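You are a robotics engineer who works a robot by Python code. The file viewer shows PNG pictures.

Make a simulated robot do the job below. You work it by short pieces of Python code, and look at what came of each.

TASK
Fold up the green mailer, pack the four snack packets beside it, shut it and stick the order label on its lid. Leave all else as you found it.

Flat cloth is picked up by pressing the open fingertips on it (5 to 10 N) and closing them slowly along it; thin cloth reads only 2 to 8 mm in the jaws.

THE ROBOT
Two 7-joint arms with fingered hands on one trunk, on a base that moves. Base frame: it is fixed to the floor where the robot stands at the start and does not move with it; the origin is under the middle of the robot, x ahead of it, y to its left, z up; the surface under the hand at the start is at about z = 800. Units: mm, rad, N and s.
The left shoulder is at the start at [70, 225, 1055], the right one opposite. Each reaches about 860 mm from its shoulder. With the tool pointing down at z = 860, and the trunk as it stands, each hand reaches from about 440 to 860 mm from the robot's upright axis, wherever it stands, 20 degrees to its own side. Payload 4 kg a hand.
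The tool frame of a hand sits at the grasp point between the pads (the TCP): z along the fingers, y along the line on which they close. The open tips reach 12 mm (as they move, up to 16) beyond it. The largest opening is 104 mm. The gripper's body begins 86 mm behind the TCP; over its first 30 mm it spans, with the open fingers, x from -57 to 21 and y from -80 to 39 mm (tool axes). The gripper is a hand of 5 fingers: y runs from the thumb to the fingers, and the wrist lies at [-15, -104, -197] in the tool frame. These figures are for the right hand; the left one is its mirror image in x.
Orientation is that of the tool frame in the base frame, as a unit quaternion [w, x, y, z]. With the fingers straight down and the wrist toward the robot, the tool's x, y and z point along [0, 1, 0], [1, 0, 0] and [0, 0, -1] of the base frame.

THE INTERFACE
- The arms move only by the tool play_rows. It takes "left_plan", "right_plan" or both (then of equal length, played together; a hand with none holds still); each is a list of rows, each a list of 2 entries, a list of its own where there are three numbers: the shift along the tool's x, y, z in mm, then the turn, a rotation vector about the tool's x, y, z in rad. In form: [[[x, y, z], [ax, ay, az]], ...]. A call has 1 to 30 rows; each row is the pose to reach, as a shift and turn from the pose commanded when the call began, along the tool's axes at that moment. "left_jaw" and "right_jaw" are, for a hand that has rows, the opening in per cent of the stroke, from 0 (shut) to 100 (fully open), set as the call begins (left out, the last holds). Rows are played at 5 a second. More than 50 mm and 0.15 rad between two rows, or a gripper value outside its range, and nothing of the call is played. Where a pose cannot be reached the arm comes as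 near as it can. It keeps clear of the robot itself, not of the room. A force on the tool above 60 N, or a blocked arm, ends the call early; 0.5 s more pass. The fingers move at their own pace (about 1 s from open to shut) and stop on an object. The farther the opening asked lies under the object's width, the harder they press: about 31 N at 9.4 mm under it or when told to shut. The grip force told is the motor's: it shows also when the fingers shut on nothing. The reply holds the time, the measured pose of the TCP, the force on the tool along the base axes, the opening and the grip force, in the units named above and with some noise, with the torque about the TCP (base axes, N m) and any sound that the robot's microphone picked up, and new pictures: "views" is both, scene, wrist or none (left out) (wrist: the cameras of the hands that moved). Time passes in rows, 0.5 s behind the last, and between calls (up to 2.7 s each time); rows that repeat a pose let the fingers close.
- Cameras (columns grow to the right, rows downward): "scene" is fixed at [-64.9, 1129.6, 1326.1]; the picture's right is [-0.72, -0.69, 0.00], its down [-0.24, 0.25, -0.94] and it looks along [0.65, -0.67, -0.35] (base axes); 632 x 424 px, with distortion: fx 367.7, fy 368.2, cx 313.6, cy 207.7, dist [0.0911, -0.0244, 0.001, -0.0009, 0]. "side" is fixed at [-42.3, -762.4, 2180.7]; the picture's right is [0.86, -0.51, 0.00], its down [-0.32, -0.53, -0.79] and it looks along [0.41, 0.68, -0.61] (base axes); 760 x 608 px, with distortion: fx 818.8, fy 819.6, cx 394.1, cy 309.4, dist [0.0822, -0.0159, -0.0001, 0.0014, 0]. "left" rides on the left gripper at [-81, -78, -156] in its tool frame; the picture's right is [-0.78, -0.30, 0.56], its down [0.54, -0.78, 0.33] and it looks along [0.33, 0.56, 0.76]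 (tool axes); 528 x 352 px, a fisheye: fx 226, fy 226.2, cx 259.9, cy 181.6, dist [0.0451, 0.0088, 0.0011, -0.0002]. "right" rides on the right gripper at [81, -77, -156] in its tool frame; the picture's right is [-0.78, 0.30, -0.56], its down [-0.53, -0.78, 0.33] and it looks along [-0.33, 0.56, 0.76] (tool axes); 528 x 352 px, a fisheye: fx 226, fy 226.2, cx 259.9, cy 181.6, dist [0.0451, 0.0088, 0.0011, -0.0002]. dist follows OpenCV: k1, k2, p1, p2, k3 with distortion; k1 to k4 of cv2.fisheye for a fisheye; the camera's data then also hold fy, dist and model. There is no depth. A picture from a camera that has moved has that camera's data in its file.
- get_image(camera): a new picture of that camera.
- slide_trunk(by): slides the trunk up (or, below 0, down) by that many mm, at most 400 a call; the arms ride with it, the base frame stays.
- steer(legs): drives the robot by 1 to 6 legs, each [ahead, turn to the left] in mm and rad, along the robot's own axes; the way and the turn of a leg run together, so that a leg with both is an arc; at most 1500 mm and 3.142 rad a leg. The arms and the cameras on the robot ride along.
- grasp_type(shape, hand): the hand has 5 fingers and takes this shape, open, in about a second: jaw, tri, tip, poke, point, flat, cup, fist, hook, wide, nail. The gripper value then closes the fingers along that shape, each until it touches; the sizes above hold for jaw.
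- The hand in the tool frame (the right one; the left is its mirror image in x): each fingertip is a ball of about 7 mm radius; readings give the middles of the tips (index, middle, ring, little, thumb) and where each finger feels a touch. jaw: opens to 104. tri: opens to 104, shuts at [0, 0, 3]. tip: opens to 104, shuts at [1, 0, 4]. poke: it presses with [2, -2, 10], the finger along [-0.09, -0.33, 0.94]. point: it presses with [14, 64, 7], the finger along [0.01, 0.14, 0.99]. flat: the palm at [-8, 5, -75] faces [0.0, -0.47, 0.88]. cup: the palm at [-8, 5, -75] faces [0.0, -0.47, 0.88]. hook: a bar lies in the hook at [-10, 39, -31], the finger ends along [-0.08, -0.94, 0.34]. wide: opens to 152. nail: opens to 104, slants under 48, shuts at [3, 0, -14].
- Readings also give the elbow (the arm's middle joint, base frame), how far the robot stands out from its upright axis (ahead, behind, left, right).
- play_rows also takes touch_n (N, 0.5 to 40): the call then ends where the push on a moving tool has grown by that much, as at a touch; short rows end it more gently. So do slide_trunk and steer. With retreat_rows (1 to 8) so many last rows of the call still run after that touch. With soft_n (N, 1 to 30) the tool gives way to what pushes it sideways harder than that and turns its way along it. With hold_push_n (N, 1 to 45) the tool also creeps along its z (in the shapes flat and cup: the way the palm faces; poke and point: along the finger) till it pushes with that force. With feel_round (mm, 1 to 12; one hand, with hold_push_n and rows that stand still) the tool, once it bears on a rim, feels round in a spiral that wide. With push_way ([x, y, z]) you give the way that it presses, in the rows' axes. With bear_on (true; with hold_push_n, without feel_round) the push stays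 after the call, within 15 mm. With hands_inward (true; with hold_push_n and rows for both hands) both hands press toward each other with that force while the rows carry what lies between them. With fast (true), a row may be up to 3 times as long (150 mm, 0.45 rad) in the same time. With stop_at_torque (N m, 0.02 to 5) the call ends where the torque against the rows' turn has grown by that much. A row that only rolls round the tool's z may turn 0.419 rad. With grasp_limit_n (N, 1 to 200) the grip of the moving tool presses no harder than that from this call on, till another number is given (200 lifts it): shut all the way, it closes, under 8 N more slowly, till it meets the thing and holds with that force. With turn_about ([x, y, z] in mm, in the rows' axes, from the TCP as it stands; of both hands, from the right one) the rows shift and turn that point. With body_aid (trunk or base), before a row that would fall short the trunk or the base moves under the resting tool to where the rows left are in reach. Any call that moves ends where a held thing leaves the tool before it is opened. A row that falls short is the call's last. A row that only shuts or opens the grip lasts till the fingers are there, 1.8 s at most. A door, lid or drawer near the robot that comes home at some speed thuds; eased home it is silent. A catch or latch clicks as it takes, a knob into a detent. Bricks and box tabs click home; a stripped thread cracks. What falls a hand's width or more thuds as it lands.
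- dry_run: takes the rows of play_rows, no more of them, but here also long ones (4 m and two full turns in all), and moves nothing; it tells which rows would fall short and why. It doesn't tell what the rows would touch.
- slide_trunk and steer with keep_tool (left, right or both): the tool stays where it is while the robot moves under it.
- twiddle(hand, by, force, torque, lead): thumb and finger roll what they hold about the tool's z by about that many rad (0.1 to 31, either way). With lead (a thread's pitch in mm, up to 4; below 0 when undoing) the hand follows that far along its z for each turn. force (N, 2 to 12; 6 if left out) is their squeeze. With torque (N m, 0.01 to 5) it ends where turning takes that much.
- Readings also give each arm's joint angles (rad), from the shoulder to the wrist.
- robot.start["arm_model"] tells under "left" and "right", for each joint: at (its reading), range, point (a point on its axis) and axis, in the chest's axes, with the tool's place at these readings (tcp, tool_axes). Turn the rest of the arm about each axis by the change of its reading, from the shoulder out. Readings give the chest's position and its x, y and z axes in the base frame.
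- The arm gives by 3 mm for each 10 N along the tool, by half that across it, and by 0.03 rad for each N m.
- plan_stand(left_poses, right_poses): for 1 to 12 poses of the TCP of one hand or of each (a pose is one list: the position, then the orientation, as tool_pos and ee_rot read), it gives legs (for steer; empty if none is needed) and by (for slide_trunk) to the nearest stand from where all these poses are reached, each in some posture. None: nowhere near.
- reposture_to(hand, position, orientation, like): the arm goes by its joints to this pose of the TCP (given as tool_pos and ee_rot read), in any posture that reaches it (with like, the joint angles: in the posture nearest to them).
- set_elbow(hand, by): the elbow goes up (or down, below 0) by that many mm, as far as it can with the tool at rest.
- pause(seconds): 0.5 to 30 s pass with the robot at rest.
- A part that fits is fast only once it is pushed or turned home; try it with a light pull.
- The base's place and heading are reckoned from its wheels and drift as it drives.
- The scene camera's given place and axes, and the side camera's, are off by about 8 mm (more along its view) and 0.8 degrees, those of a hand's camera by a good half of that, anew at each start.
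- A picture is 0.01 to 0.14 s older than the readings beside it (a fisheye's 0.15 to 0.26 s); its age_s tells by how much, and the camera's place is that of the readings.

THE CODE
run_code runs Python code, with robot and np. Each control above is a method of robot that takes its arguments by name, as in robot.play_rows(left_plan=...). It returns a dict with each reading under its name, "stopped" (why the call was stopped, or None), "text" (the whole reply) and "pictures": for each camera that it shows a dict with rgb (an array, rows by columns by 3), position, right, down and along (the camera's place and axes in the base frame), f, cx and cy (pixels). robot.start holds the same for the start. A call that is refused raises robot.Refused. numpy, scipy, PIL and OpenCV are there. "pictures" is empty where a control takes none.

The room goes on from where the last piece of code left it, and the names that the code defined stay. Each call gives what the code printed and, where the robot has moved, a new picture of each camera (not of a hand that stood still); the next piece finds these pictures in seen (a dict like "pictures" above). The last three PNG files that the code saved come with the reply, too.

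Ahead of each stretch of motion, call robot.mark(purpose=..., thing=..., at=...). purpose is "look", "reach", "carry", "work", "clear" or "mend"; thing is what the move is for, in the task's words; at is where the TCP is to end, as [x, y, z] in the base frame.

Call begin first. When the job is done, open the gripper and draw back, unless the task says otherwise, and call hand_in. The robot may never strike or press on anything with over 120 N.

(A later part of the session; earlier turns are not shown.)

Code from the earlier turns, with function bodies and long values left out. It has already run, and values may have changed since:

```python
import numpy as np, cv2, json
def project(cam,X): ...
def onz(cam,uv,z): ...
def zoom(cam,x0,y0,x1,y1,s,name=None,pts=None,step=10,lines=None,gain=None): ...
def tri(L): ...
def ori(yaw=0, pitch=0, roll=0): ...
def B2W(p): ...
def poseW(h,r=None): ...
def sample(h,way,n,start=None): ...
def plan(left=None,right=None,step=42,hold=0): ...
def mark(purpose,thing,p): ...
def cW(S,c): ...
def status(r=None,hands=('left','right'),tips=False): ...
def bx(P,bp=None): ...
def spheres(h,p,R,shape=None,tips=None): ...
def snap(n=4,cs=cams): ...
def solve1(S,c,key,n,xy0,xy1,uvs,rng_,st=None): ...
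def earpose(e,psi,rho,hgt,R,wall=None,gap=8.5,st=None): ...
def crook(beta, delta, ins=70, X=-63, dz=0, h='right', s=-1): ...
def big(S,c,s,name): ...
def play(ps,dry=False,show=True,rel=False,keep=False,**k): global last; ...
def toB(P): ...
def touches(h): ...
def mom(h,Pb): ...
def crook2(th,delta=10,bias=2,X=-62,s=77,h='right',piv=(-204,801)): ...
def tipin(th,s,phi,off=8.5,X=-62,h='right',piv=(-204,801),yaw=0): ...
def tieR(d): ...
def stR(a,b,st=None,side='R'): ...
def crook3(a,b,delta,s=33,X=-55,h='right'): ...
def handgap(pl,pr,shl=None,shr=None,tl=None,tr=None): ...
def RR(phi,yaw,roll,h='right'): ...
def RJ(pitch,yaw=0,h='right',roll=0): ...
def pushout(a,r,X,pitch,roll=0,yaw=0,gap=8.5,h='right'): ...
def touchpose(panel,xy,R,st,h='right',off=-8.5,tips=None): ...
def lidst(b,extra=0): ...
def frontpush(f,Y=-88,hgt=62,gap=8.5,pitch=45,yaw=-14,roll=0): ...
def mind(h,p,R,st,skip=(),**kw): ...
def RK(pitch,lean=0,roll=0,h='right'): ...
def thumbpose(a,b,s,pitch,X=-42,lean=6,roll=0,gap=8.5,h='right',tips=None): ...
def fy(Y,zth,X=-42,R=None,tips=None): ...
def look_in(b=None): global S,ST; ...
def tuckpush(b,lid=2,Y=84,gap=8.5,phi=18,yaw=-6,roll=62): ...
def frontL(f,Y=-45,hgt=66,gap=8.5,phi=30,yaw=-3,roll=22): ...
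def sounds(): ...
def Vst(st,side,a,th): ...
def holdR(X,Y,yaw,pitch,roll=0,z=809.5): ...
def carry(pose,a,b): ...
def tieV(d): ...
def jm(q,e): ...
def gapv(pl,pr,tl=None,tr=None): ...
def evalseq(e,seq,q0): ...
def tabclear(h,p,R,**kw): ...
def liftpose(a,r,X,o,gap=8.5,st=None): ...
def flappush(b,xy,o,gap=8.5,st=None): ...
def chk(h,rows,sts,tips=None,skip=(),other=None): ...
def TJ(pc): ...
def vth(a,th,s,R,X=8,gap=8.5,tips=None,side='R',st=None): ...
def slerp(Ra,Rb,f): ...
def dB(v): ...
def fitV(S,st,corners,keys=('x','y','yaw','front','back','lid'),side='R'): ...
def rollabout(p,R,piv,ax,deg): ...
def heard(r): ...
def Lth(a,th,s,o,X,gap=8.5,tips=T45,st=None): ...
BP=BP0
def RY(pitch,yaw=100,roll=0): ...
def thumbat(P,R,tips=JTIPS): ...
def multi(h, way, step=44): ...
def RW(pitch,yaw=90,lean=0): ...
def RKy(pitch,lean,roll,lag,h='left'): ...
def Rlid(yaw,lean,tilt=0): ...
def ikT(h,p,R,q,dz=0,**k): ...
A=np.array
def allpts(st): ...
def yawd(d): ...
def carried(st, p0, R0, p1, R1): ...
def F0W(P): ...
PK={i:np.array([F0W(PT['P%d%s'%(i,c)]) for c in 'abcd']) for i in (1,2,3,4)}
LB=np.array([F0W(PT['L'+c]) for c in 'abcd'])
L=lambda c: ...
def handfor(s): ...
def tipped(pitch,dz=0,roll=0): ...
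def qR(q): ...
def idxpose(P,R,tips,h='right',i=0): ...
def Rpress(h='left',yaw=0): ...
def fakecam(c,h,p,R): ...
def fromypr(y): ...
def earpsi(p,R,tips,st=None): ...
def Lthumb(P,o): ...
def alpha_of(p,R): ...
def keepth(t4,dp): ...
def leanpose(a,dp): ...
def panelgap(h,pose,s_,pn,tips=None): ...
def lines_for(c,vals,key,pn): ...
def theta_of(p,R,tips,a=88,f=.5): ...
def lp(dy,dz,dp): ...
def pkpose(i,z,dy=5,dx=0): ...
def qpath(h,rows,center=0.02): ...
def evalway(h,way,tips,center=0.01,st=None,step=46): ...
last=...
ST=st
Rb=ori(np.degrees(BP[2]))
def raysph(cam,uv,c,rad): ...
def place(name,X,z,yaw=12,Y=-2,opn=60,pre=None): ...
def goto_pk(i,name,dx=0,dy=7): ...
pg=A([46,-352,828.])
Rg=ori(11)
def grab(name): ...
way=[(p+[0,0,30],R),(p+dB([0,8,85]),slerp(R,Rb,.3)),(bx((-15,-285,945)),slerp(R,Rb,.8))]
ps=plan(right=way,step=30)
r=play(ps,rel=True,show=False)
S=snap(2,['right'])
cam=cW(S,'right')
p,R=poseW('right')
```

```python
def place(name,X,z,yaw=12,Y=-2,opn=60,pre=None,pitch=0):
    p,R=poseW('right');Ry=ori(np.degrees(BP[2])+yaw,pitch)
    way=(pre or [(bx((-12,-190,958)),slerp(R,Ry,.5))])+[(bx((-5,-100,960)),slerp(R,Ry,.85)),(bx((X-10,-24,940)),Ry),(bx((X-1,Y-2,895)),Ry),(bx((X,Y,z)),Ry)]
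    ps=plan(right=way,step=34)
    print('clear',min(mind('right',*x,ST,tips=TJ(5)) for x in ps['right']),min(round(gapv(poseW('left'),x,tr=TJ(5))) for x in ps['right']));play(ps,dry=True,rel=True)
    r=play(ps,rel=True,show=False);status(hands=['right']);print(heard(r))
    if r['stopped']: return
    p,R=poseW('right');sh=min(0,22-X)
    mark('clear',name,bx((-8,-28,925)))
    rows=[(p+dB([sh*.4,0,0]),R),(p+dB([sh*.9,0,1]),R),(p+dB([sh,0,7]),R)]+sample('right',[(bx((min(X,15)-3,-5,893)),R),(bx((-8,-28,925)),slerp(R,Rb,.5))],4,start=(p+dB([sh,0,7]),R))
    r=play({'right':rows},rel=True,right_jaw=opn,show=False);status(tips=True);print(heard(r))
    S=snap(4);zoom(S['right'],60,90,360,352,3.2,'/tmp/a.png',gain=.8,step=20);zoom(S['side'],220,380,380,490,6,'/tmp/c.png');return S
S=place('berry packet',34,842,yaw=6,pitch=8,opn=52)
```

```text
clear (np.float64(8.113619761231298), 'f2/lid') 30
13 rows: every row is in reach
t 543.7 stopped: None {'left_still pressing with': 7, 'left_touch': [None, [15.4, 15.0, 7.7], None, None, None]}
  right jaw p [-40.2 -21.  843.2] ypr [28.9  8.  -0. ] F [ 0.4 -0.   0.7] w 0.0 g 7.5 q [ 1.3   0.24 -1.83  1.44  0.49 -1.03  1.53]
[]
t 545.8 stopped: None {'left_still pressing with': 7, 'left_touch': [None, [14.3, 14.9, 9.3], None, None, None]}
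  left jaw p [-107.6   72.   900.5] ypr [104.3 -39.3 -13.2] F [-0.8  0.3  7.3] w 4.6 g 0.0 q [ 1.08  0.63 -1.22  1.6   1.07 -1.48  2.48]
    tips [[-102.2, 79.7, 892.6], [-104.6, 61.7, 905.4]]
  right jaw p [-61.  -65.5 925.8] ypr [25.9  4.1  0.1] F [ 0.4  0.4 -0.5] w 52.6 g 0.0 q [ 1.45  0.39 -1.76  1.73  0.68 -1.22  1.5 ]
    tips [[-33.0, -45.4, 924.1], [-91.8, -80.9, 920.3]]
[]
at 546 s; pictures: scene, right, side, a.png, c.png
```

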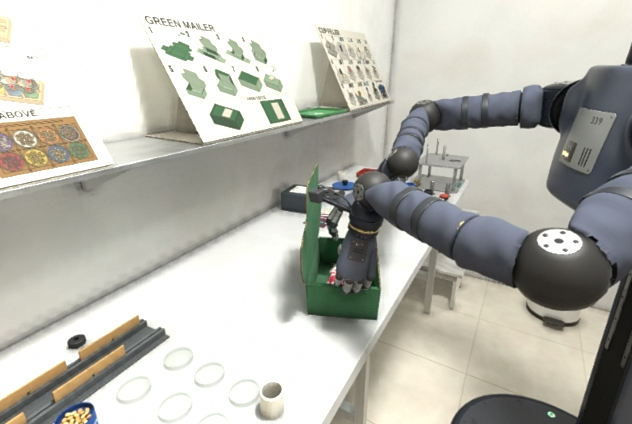

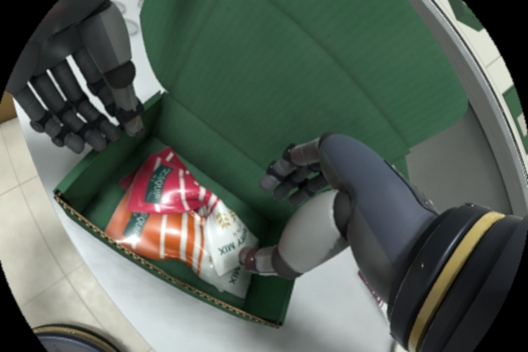

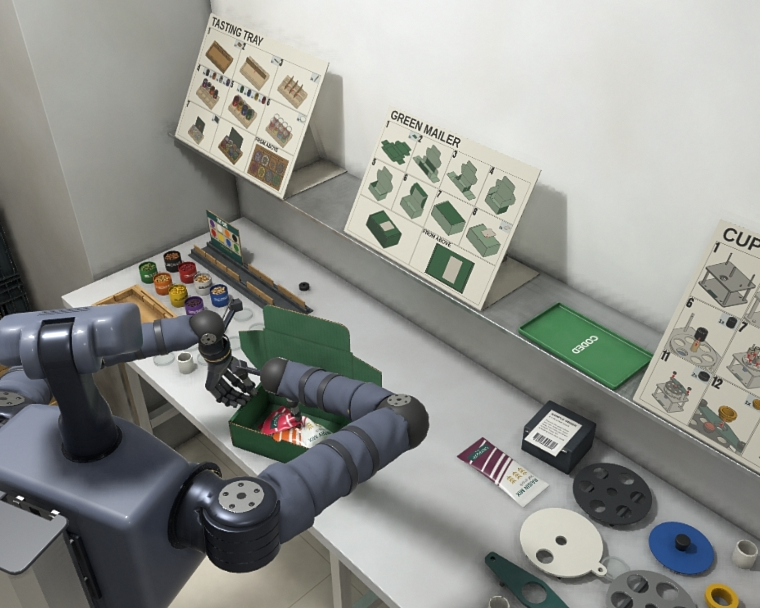

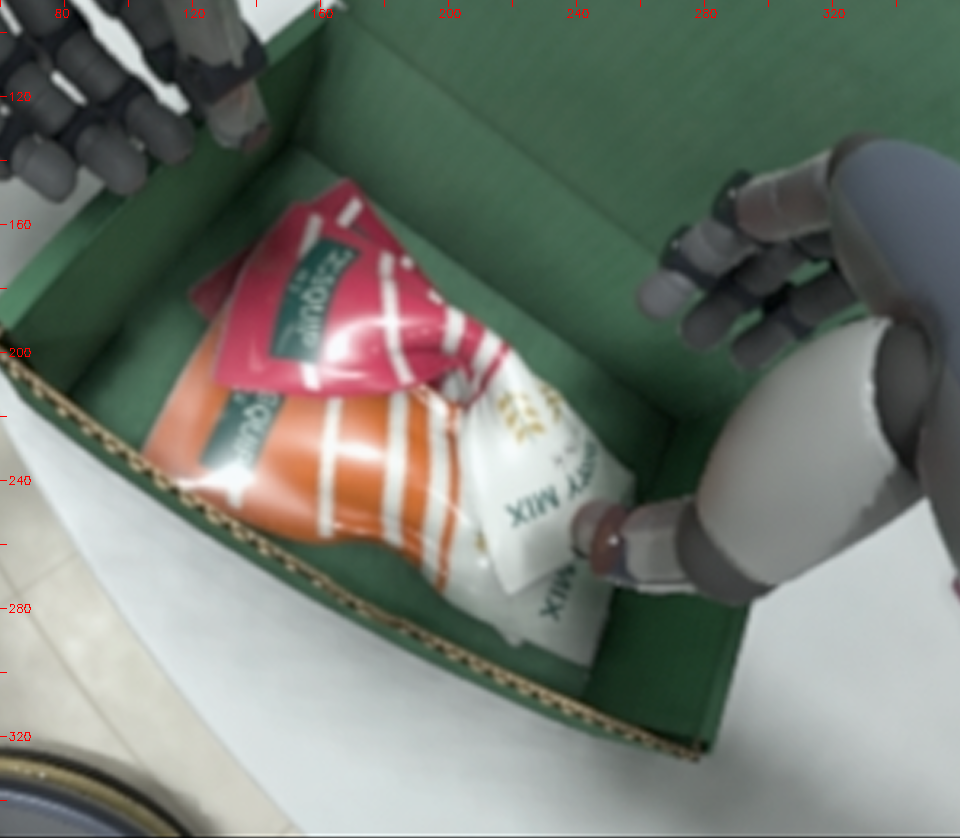

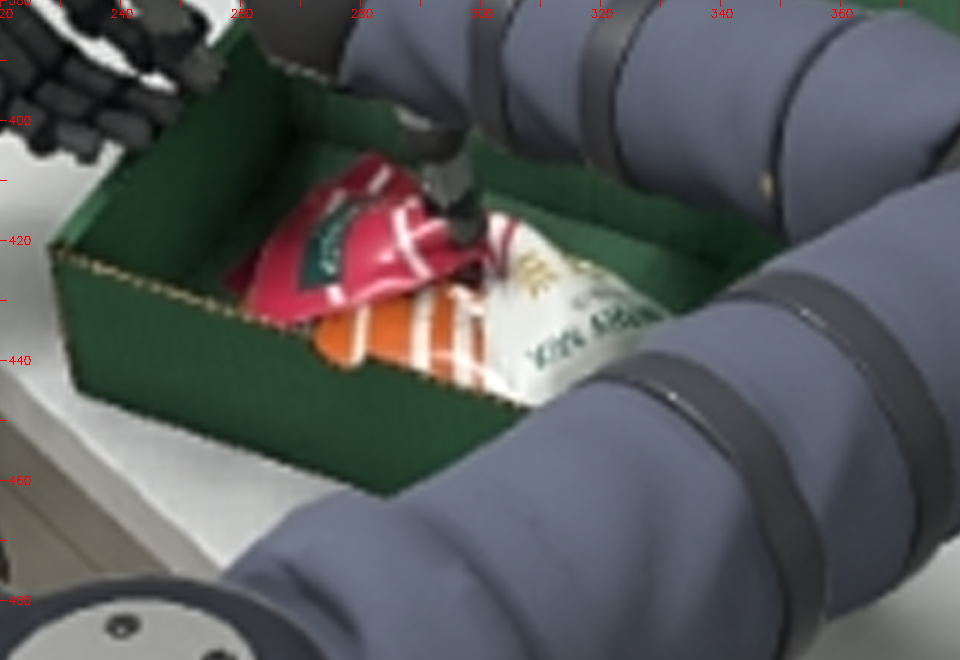

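```python
cam=cW(S,'right');cs=cW(S,'side')
for a,b in [((156,184),(274,421)),((183,192),(287,419)),((212,202),(304,419)),((228,250),(311,439)),((178,237),(290,437))]:
    X,e=tri([(cam,A([a],float)),(cs,A([b],float))]);print(toB(X).round(0),e)
print('dispenser foot',onz(cs,A([[521,448.5],[567.5,473.5],[594,440]],float),800).round(0))
for z in (860,870,876): print(z,onz(cs,A([[524,427],[573,453],[595.5,423],[549,400]],float),z).round(0).tolist())
print(LB)
zoom(S['side'],450,390,610,520,6.5,'/tmp/a.png',gain=.6);
```

```text
[ 11.  61. 821.] [array([[-1. ,  0.4]]), array([[ 0.4, -0.2]])]
[ 16.  29. 835.] [array([[-0.6,  0.4]]), array([[ 0.3, -0.2]])]
[ 28.  -7. 836.] [array([[ 0.4, -0.3]]), array([[-0.2,  0.3]])]
[-16. -50. 834.] [array([[-1.5,  1.1]]), array([[ 0.7, -0.7]])]
[-25.   4. 823.] [array([[ 2.7, -1.1]]), array([[-1.3,  0.9]])]
dispenser foot [[ 276. -412.  800.]
 [ 292. -528.  800.]
 [ 416. -510.  800.]]
860 [[283.0, -408.0, 860.0], [298.0, -528.0, 860.0], [407.0, -510.0, 860.0], [392.0, -394.0, 860.0]]
870 [[275.0, -413.0, 870.0], [290.0, -533.0, 870.0], [398.0, -514.0, 870.0], [383.0, -399.0, 870.0]]
876 [[270.0, -416.0, 876.0], [285.0, -535.0, 876.0], [392.0, -517.0, 876.0], [378.0, -403.0, 876.0]]
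[[ 357.36 -423.46  875.35]
 [ 368.11 -499.15  875.15]
 [ 251.06 -513.87  876.13]
 [ 242.01 -437.72  875.41]]
at 546 s; pictures: a.png
```

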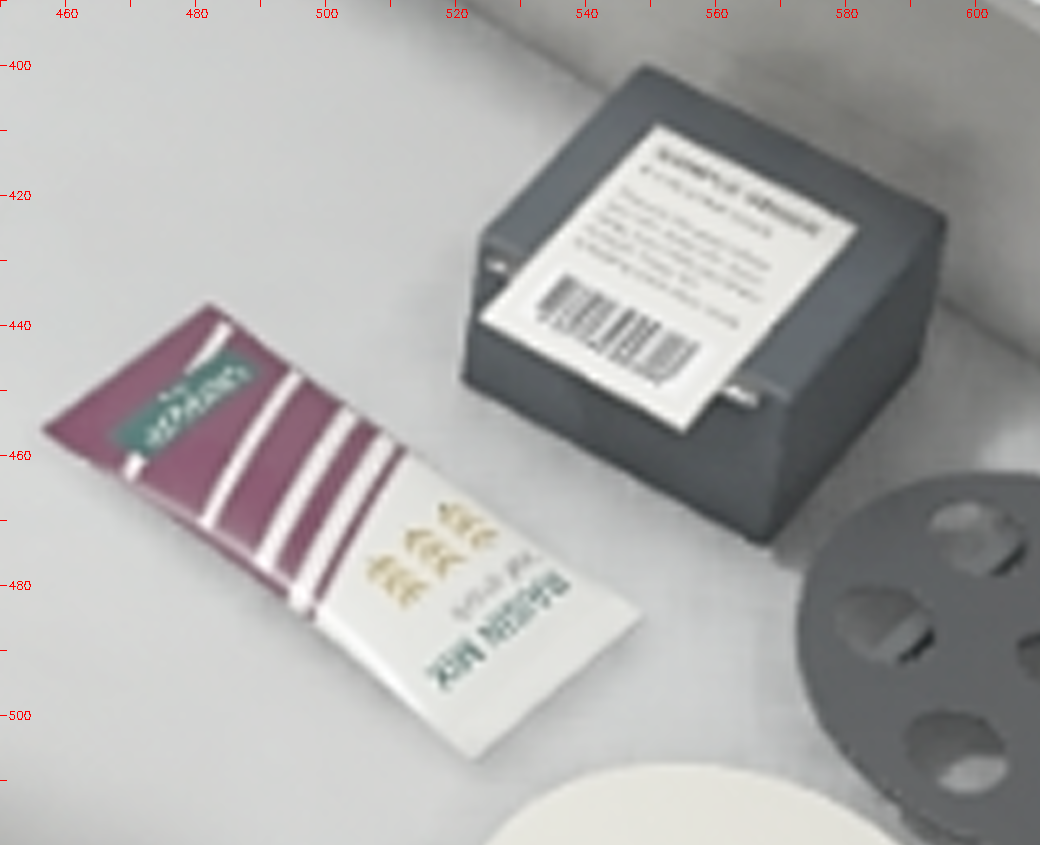

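```python
LBp=np.array(LB)[:,:2].astype(np.float32);DSP=A([[275,-411],[291,-530],[412,-514],[396,-396]],np.float32)
def labclear(h,p,R,tips):
    n,P,r=spheres(h,p,R,tips=tips)
    d1=[np.hypot(max(-cv2.pointPolygonTest(LBp,(float(x[0]),float(x[1])),True),0),x[2]-875.5)-ri for x,ri in zip(P,r)]
    d2=[np.hypot(max(-cv2.pointPolygonTest(DSP,(float(x[0]),float(x[1])),True),0),max(x[2]-874,0))-ri for x,ri in zip(P,r)]
    sh=[np.hypot(max(205-x[0],0),max(1140-x[2],0))-ri for x,ri in zip(P,r)]
    return round(min(d1)),n[int(np.argmin(d1))],round(min(d2)),round(min(sh))
p,R=poseW('right');Rg=ori(0);pg=A([188,-410,826.])
way=[(bx((-18,-165,920)),slerp(R,Rg,.35)),(bx((-5,-240,908)),slerp(R,Rg,.55)),(A([140,-365,875.]),slerp(R,Rg,.92)),(A([180,-398,842.]),Rg),(pg,Rg)]
ps=plan(right=way,step=42)
for x in ps['right']+[(A([188,-410,811.]),Rg)]: print(x[0].round(0),labclear('right',*x,TJ(88)),'%s %.0f'%mind('right',*x,ST,tips=TJ(88))[::-1])
d=play(ps,dry=True,rel=True)
```

```text
[-57. -85. 926.] (408, 'tip3', 408, 246) tip2/lid 28
[ -49. -118.  925.] (375, 'tip3', 377, 239) thtip/front 33
[ -36. -156.  923.] (336, 'tip3', 340, 229) thtip/outR 29
[ -20. -192.  920.] (297, 'tip3', 303, 218) f0/flapR 36
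[  -1. -227.  915.] (257, 'tip3', 265, 206) f0/flapR 41
[  23. -258.  908.] (217, 'tip3', 227, 193) f0/flapR 65
[  49. -287.  901.] (177, 'tip3', 189, 179) f0/flapR 96
[  79. -314.  894.] (136, 'tip3', 151, 167) cam/flapR 103
[ 109. -339.  887.] (96, 'tip3', 114, 151) cam/flapR 94
[ 138. -364.  876.] (56, 'tip3', 78, 132) cam/flapR 98
[ 166. -385.  857.] (19, 'tip3', 48, 119) cam/flapR 110
[ 182. -401.  838.] (0, 'f3', 33, 116) cam/flapR 126
[ 188. -410.  826.] (-1, 'f3', 27, 120) cam/flapR 135
[ 188. -410.  811.] (3, 'f3', 27, 131) cam/flapR 135
13 rows: every row is in reach
at 546 s; pictures: scene, side
```

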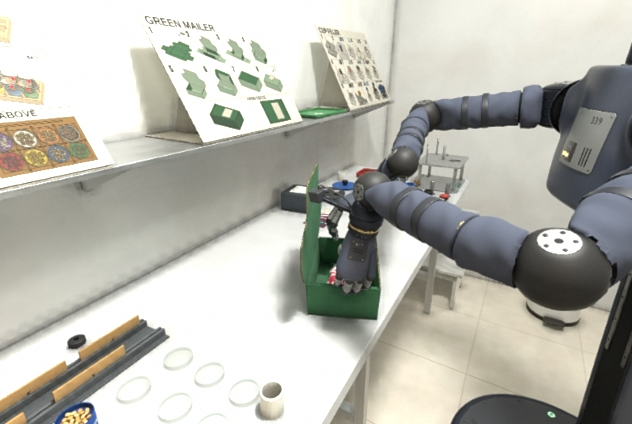

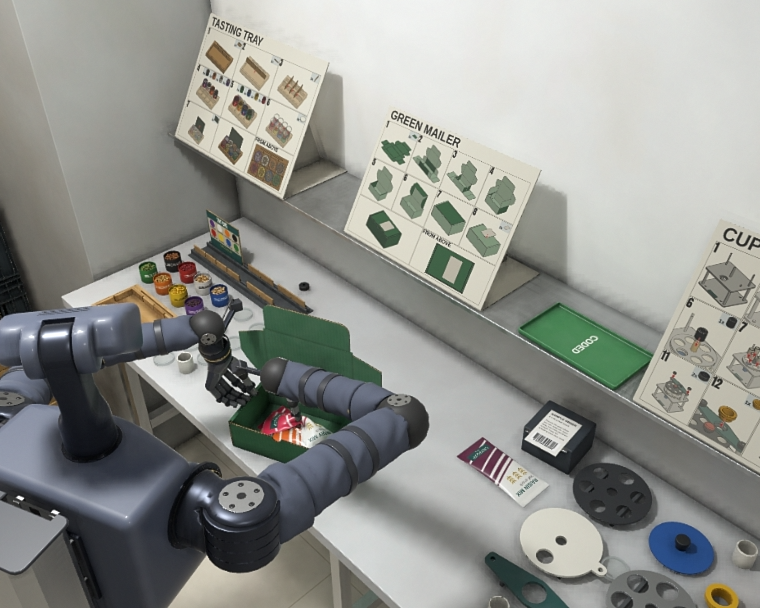

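```python
for Y in (-410,-402,-396):
  for yaw,roll in ((0,0),(-8,0),(8,0),(0,-7),(0,7)):
    R_=ori(yaw,2,roll)
    print(Y,yaw,roll,[labclear('right',A([186,Y,z]),R_,TJ(86))[:2] for z in (826,811)],(A([186,Y,811.])+TJ(86)@R_.T)[[0,1,2,4]].round(0).tolist())
```

```text
-410 0 0 [(3, 'f3'), (7, 'f3')] [[238.0, -404.0, 809.0], [238.0, -421.0, 809.0], [239.0, -438.0, 813.0], [133.0, -410.0, 807.0]]
-410 -8 0 [(8, 'f2'), (14, 'f3')] [[238.0, -411.0, 809.0], [236.0, -428.0, 809.0], [234.0, -445.0, 813.0], [134.0, -403.0, 807.0]]
-410 8 0 [(-3, 'f3'), (1, 'f3')] [[237.0, -397.0, 809.0], [239.0, -414.0, 809.0], [242.0, -430.0, 813.0], [134.0, -418.0, 807.0]]
-410 0 -7 [(2, 'f3'), (6, 'f3')] [[238.0, -404.0, 809.0], [238.0, -421.0, 810.0], [239.0, -438.0, 816.0], [133.0, -410.0, 807.0]]
-410 0 7 [(5, 'f3'), (10, 'f3')] [[238.0, -403.0, 810.0], [238.0, -420.0, 808.0], [239.0, -438.0, 809.0], [133.0, -410.0, 807.0]]
-402 0 0 [(2, 'f3'), (6, 'f3')] [[238.0, -396.0, 809.0], [238.0, -413.0, 809.0], [239.0, -430.0, 813.0], [133.0, -402.0, 807.0]]
-402 -8 0 [(8, 'f2'), (13, 'f3')] [[238.0, -403.0, 809.0], [236.0, -420.0, 809.0], [234.0, -437.0, 813.0], [134.0, -395.0, 807.0]]
-402 8 0 [(-4, 'f3'), (0, 'f3')] [[237.0, -389.0, 809.0], [239.0, -406.0, 809.0], [242.0, -422.0, 813.0], [134.0, -410.0, 807.0]]
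-402 0 -7 [(1, 'f3'), (5, 'f3')] [[238.0, -396.0, 809.0], [238.0, -413.0, 810.0], [239.0, -430.0, 816.0], [133.0, -402.0, 807.0]]
-402 0 7 [(4, 'f3'), (9, 'f3')] [[238.0, -395.0, 810.0], [238.0, -412.0, 808.0], [239.0, -430.0, 809.0], [133.0, -402.0, 807.0]]
-396 0 0 [(1, 'f3'), (5, 'f3')] [[238.0, -390.0, 809.0], [238.0, -407.0, 809.0], [239.0, -424.0, 813.0], [133.0, -396.0, 807.0]]
-396 -8 0 [(8, 'f3'), (12, 'f3')] [[238.0, -397.0, 809.0], [236.0, -414.0, 809.0], [234.0, -431.0, 813.0], [134.0, -389.0, 807.0]]
-396 8 0 [(-2, 'f3'), (1, 'f3')] [[237.0, -383.0, 809.0], [239.0, -400.0, 809.0], [242.0, -416.0, 813.0], [134.0, -404.0, 807.0]]
-396 0 -7 [(2, 'f3'), (6, 'f3')] [[238.0, -390.0, 809.0], [238.0, -407.0, 810.0], [239.0, -424.0, 816.0], [133.0, -396.0, 807.0]]
-396 0 7 [(4, 'f3'), (9, 'f3')] [[238.0, -389.0, 810.0], [238.0, -406.0, 808.0], [239.0, -424.0, 809.0], [133.0, -396.0, 807.0]]
at 546 s; pictures: none, as the robot has not moved
```

```python
p,R=poseW('right');Rg=ori(-10,1,4);pg=A([187,-408,826.])
way=[(bx((-18,-165,920)),slerp(R,Rg,.35)),(bx((-5,-240,908)),slerp(R,Rg,.55)),(A([140,-365,875.]),slerp(R,Rg,.92)),(A([179,-398,842.]),Rg),(pg,Rg)]
ps=plan(right=way,step=42)
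print([labclear('right',*x,TJ(87))[0] for x in ps['right']],min(mind('right',*x,ST,tips=TJ(87)) for x in ps['right']))
d=play(ps,dry=True,rel=True)
mark('reach','raisin packet',pg-[0,0,15])
r=play(ps,rel=True,right_jaw=87,show=False);status(hands=['right'],tips=True);print('elbow',B2W(last['right_elbow']))
S4=snap(6,['right','side']);cam=cW(S4,'right')
zoom(S4['right'],100,40,440,352,3,'/tmp/a.png',lines=[project(cam,np.linspace(Q[k],Q[(k+1)%4],8)) for Q in (PK[4],LB) for k in range(4)],step=20);
```

```text
[408, 375, 335, 296, 256, 216, 177, 137, 98, 60, 27, 11, 9] (np.float64(28.645736094374794), 'thtip/outR')
13 rows: every row is in reach
t 549.5 stopped: None {'left_still pressing with': 7, 'left_touch': [None, [15.7, 15.2, 9.2], None, None, None], 'right_touch': [None, [-18.6, 58.2, -51.4], None, None, None]}
  right jaw p [ 186.3 -406.3  825.2] ypr [-9.8  1.2  4.1] F [-1.2  1.2 -0.2] w 90.8 g 0.1 q [ 1.29  0.8  -1.78  1.06  0.92 -0.7   1.28]
    tips [[238.9, -409.0, 823.5], [133.7, -397.6, 821.0]]
elbow [-160.78 -566.1  1154.3 ]
at 550 s; pictures: scene, right, side, a.png
```

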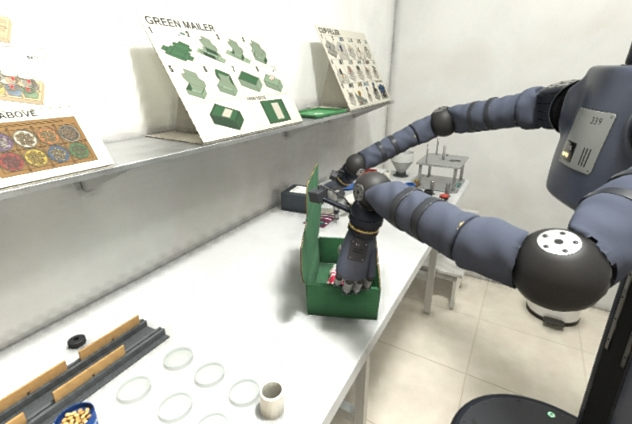

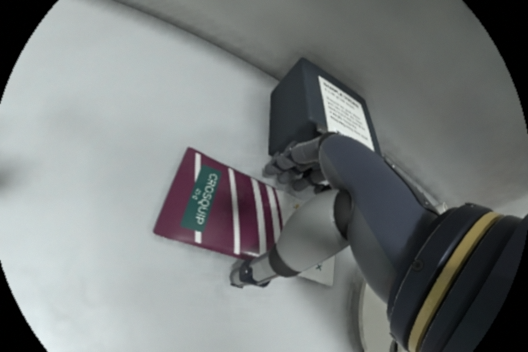

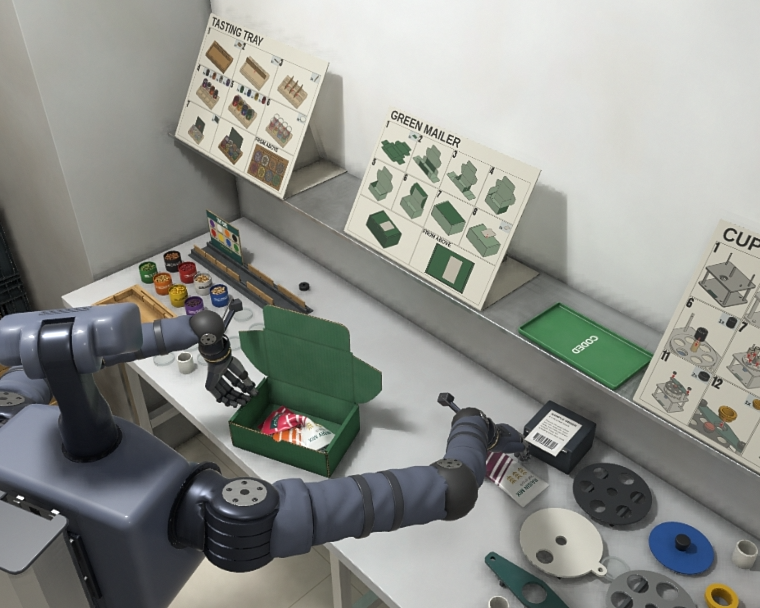

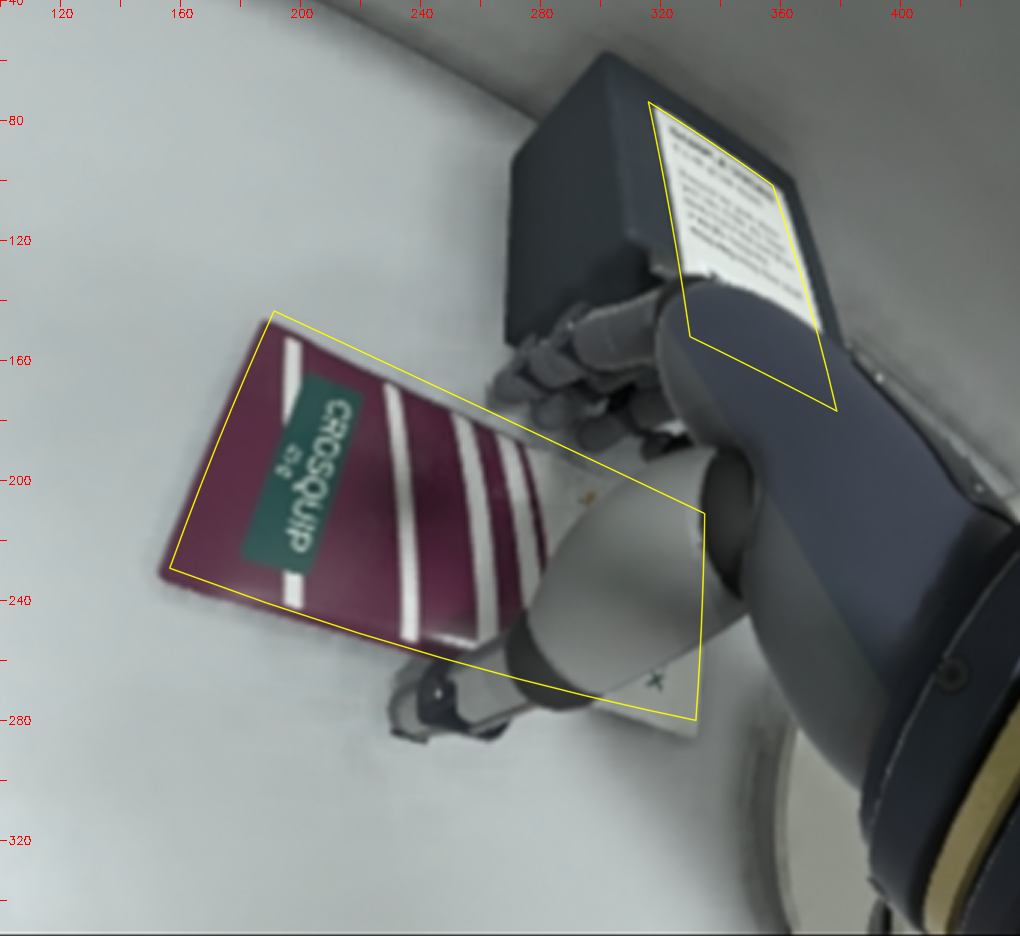

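```python
p,R=poseW('right');print('touch at',(p+R@last['right_touch'][1]).round(1))
r=play({'right':[(p+[-2.5,1,-2],R),(p+[-3,1,-7],R),(p+[-2.5,0,-12],R),(p+[-2,0,-15.5],R)]},rel=True,touch_n=3,show=False);status(hands=['right'],tips=True)
p,R=poseW('right')
if p[2]<815:
    r=play({'right':[(p+[0,0,.3],R)]*6},rel=True,right_jaw=0,grasp_limit_n=8,show=False);status(hands=['right'],tips=True)
```

```text
touch at [ 238.8 -437.9  876.4]
t 551.3 stopped: stopped in row 4 (right hand): the force on the tool changed by as much as was asked; the commanded pose now lies on the row's line, as far along as the tool got {'left_still pressing with': 7, 'left_touch': [None, [16.4, 14.7, 8.6], None, None, None], 'right_touch': [None, [-14.8, 54.5, 11.3], None, None, None], 'stopped in row 4 (right hand)': "the force on the tool changed by as much as was asked; the commanded pose now lies on the row's line, as far along as the tool got"}
  right jaw p [ 186.  -406.5  812.5] ypr [-9.9  1.2  4.3] F [-0.8 -0.5  0.9] w 90.9 g 0.1 q [ 1.26  0.79 -1.78  1.04  0.89 -0.68  1.3 ]
    tips [[238.7, -409.3, 810.8], [133.4, -397.7, 808.3]]
t 553.0 stopped: None {'left_mean force': [0.46, 0.46, 6.81], 'left_still pressing with': 7, 'left_touch': [None, [15.5, 15.4, 9.1], None, None, None], 'right_mean force': [0.22, 0.03, 2.48], 'right_touch': [None, [-14.5, 31.1, 11.7], None, None, [-6.7, -40.3, 10.9]]}
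  right jaw p [ 184.8 -405.8  812.1] ypr [-9.8  1.1  4.2] F [ 0.1 -0.   2.5] w 54.3 g 0.1 q [ 1.26  0.79 -1.78  1.04  0.9  -0.68  1.29]
    tips [[216.4, -405.1, 809.3], [148.3, -399.3, 808.4]]
at 553 s; pictures: scene, right, side
```

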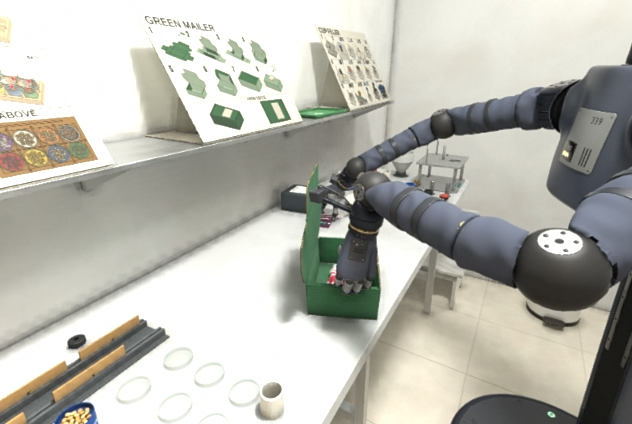

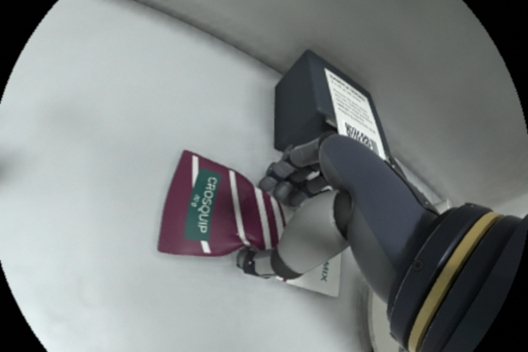

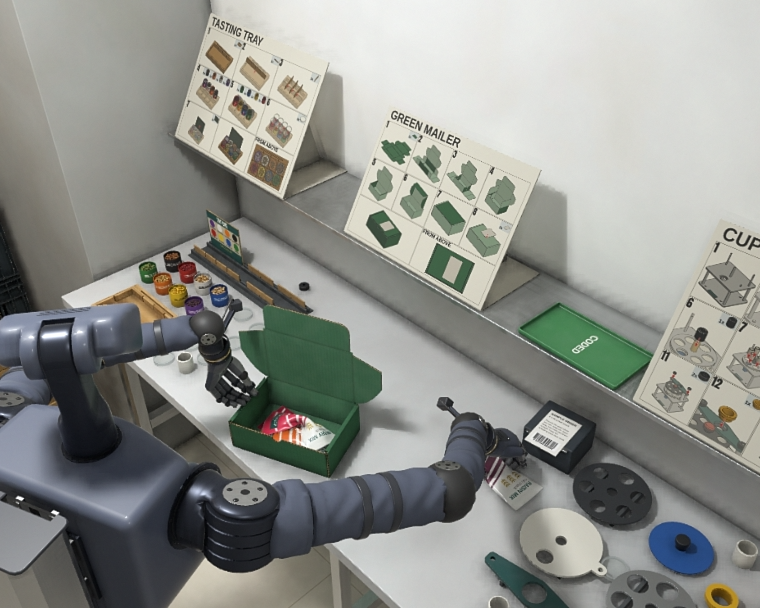

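```python
p,R=poseW('right')
r=play({'right':[(p+[0,0,.8],R)]*8},rel=True,right_jaw=0,grasp_limit_n=9,show=False);status(hands=['right'],tips=True)
```

```text
t 558.2 stopped: None {'left_mean force': [-0.3, 0.29, 6.91], 'left_still pressing with': 7, 'left_touch': [None, [14.9, 14.4, 7.7], None, None, None], 'right_mean force': [-0.06, -0.06, 0.17]}
  right jaw p [ 184.6 -403.8  813.5] ypr [-9.8  1.1  4.2] F [ 0.4  0.1 -0.1] w 5.5 g 9.5 q [ 1.26  0.79 -1.78  1.04  0.9  -0.69  1.3 ]
    tips [[182.9, -399.1, 811.7], [165.9, -400.5, 810.9]]
at 558 s; pictures: scene, right, side
```

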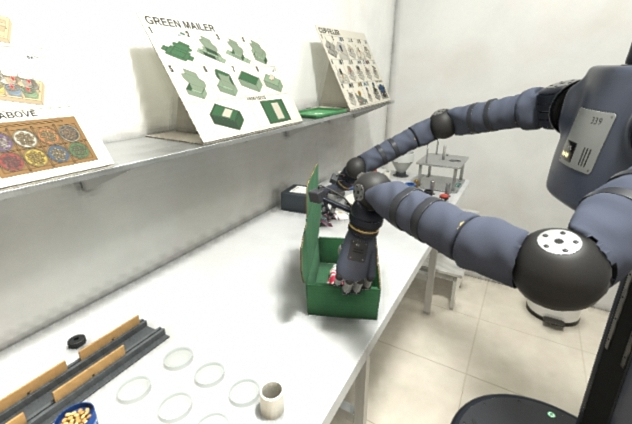

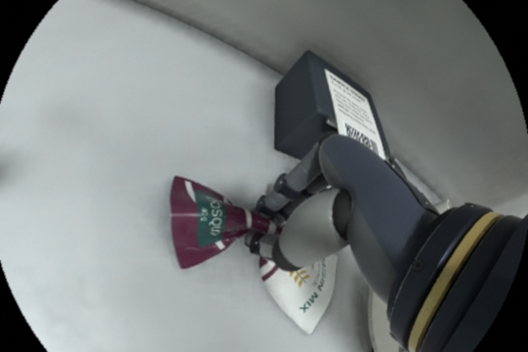

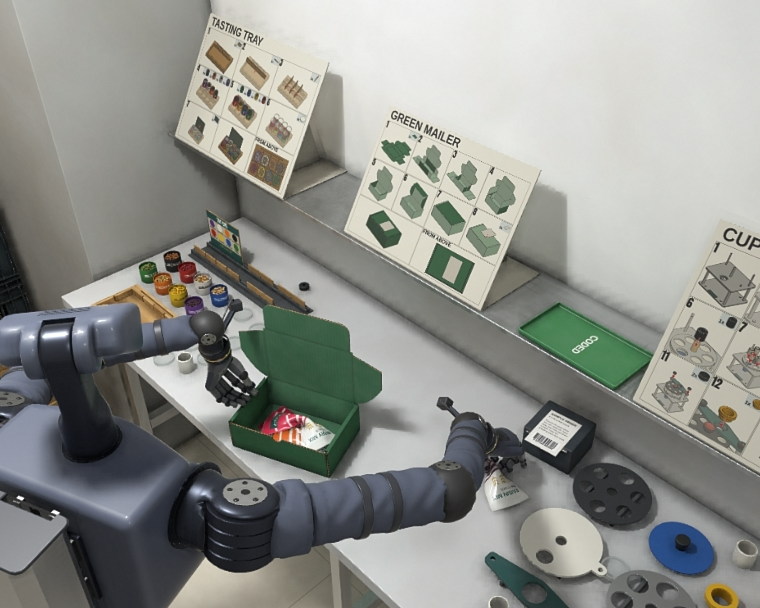

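```python
p,R=poseW('right');print(toB(p))
way=[(p+[-8,4,28],R),(p+[-45,22,95],slerp(R,Rb,.3)),(bx((-5,-335,965)),slerp(R,Rb,.75))]
mark('carry','raisin packet',bx((15,15,860)))
ps=plan(right=way,step=32);print([labclear('right',*x,TJ(5))[0] for x in ps['right']])
r=play(ps,rel=True,show=False);status(hands=['right'],tips=True);print(heard(r),toB(poseW('right')[0]))
S=snap(3);cam=cW(S,'right');p,R=poseW('right')
zoom(S['right'],120,120,340,352,4,'/tmp/a.png');zoom(S['side'],360,400,500,520,7,'/tmp/c.png');zoom(S['scene'],310,170,400,250,10,'/tmp/b.png');
```

```text
[  88.58 -439.3   813.5 ]
[28, 37, 56, 78, 104, 132, 160, 180, 191]
t 560.5 stopped: None {'left_still pressing with': 7, 'left_touch': [None, [15.8, 15.9, 9.7], None, None, None]}
  right jaw p [  59.1 -343.5  964. ] ypr [14.4  0.3  1. ] F [-0.3  0.2 -0.2] w 4.3 g 8.5 q [ 1.53  1.1  -1.73  1.81  0.96 -0.98  1.05]
    tips [[55.6, -340.0, 962.0], [39.2, -347.4, 961.8]]
[] [  -3.68 -335.01  964.  ]
at 561 s; pictures: scene, right, side, a.png, c.png, b.png
```

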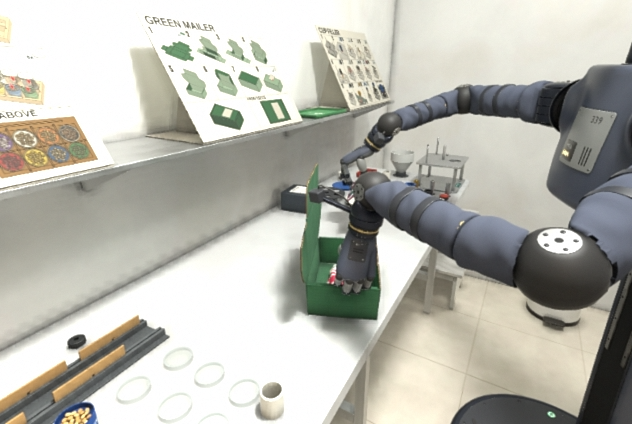

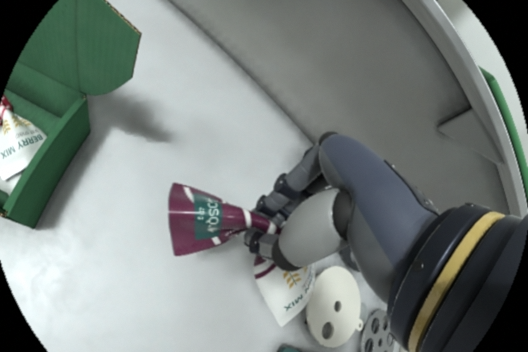

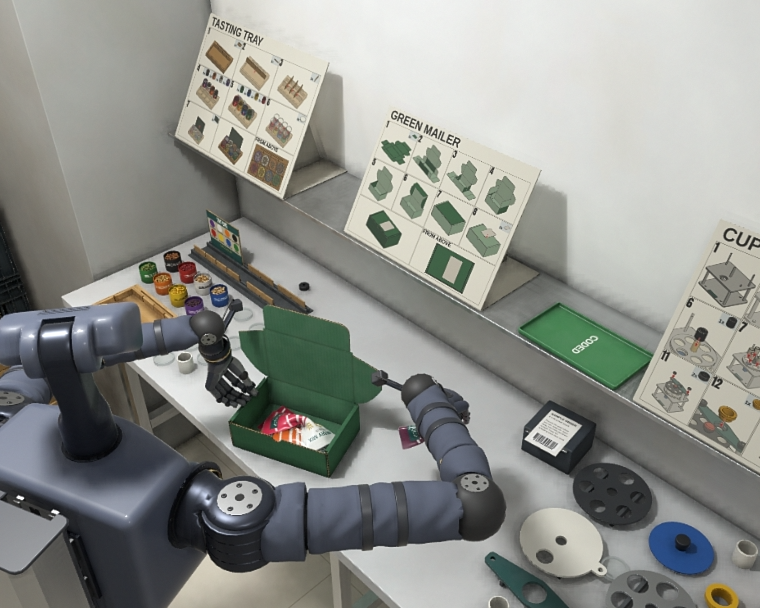

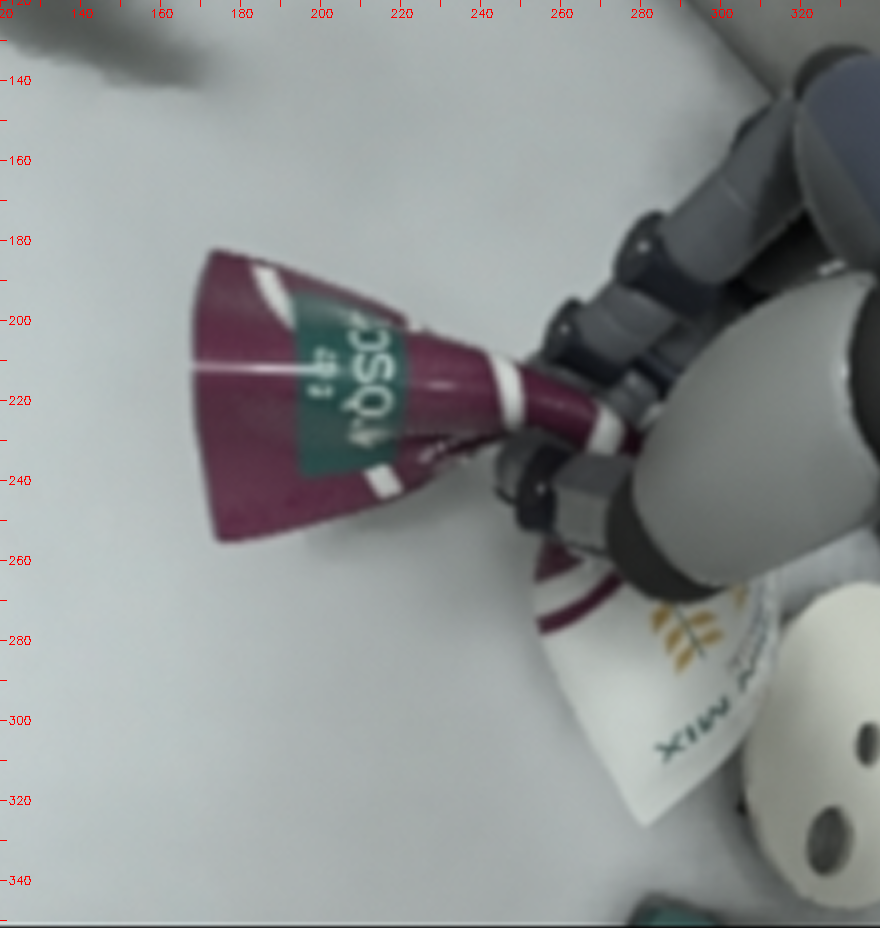

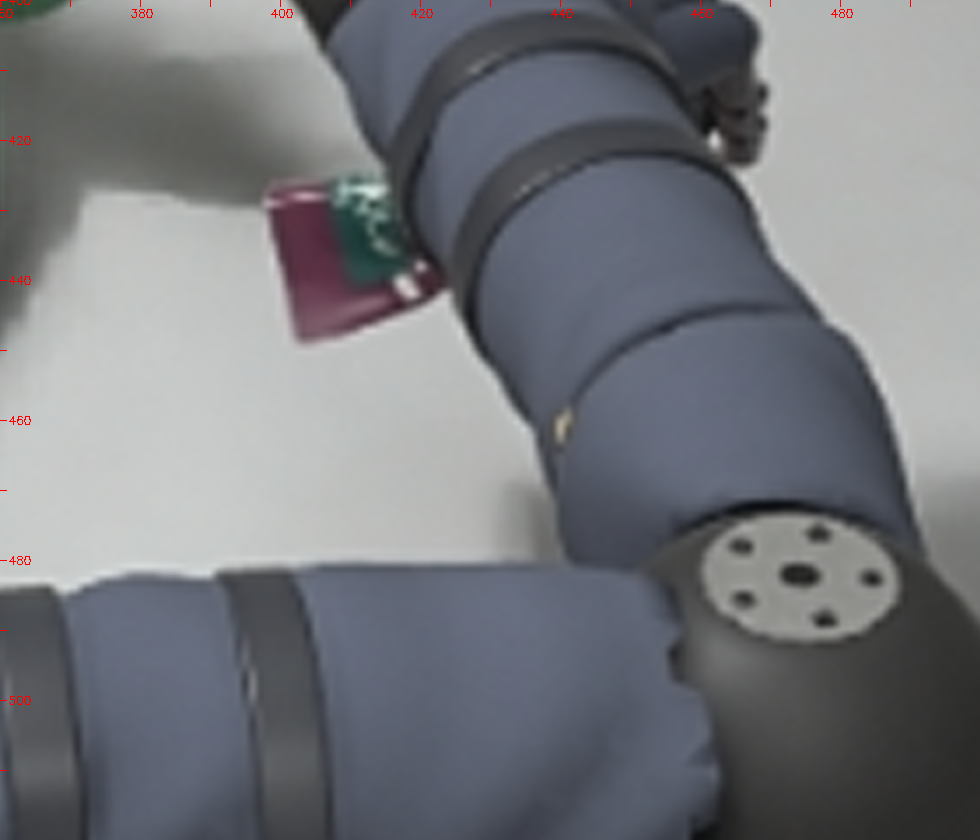

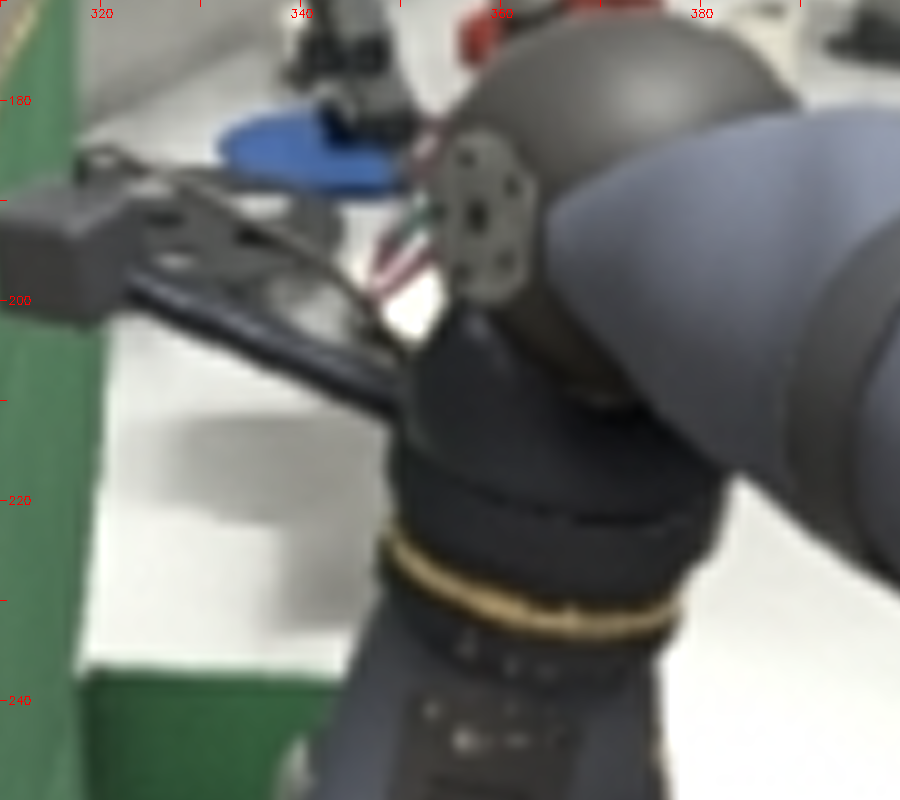

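```python
cs=cW(S,'side')
X,e=tri([(cam,A([[174,255.]])),(cs,A([[403.5,449]]))]);print(((X-p)@R).round(0),e)
X,e=tri([(cam,A([[168,211.]])),(cs,A([[397.5,429]]))]);print(((X-p)@R).round(0),e)
for uv in [(281,326),(313,285),(314,265)]:
    for rad in (110,125,135): print(uv,rad,[((x-p)@R).round(0).tolist() for x in raysph(cam,uv,p,rad)][1])
```

```text
[ 42. -55.  31.] [array([[ 2.1, -0.7]]), array([[-0.8,  0.4]])]
[ 66. -36.   2.] [array([[-0.4,  0.1]]), array([[0.1, 0. ]])]
(281, 326) 110 [-74.0, -78.0, 23.0]
(281, 326) 125 [-89.0, -78.0, 41.0]
(281, 326) 135 [-98.0, -78.0, 52.0]
(313, 285) 110 [-104.0, -26.0, 26.0]
(313, 285) 125 [-117.0, -22.0, 39.0]
(313, 285) 135 [-125.0, -20.0, 47.0]
(314, 265) 110 [-105.0, -2.0, 33.0]
(314, 265) 125 [-117.0, 4.0, 45.0]
(314, 265) 135 [-124.0, 7.0, 53.0]
at 561 s; pictures: none, as the robot has not moved
```

```python
Ry=ori(np.degrees(BP[2])+6,3)
way=[(bx((-8,-200,968)),slerp(R,Ry,.6)),(bx((0,-90,966)),Ry),(bx((16,2,948)),Ry),(bx((25,17,910)),Ry),(bx((27,18,880)),Ry),(bx((27,17,860)),Ry)]
ps=plan(right=way,step=34)
chk('right',ps['right'],ST,tips=TJ(5));d=play(ps,dry=True,rel=True)
n1,P1,r1=spheres('left',*poseW('left'));print([(a,toB(b).round(0).tolist()) for a,b in zip(n1,P1)][-4:])
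```

```text
0 [   5. -314.  961.] jm 0.69 f0/flapR 138 hands 317 (154, 572)
1 [   3. -287.  962.] jm 0.66 f0/flapR 113 hands 292 (155, 550)
2 [   2. -254.  963.] jm 0.63 f0/flapR 86 hands 263 (156, 523)
3 [   1. -222.  964.] jm 0.62 f0/flapR 64 hands 234 (157, 497)
4 [   2. -189.  964.] jm 0.62 f0/flapR 51 hands 205 (157, 470)
5 [   3. -157.  964.] jm 0.63 f2/flapR 46 hands 177 (157, 445)
6 [   5. -124.  964.] jm 0.65 f2/flapR 42 hands 149 (157, 419)
7 [  8. -92. 963.] jm 0.69 f2/flapR 39 hands 119 (156, 391)
8 [ 12. -60. 961.] jm 0.75 f2/lid 35 hands 87 (154, 361)
9 [ 17. -28. 957.] jm 0.81 f2/lid 30 hands 56 (150, 332)
10 [ 23.   2. 948.] jm 0.72 f2/lid 24 hands 25 (141, 302)
11 [ 31.  20. 925.] jm 0.65 f2/lid 16 hands 8 (118, 282)
12 [ 35.  25. 893.] jm 0.62 f2/lid 12 hands 5 (86, 276)
13 [ 36.  25. 869.] jm 0.60 f2/lid 11 hands 7 (62, 276)
14 [ 36.  24. 856.] jm 0.60 f2/lid 11 hands 9 (49, 277)
[ 1.32  0.2  -1.78  1.39  0.64 -1.06  1.41]
15 rows: every row is in reach
[('wrist', [-35.0, 158.0, 1034.0]), ('wrist', [-42.0, 159.0, 1073.0]), ('wrist', [-49.0, 160.0, 1112.0]), ('cam', [56.0, 158.0, 1090.0])]
at 561 s; pictures: scene, side
```

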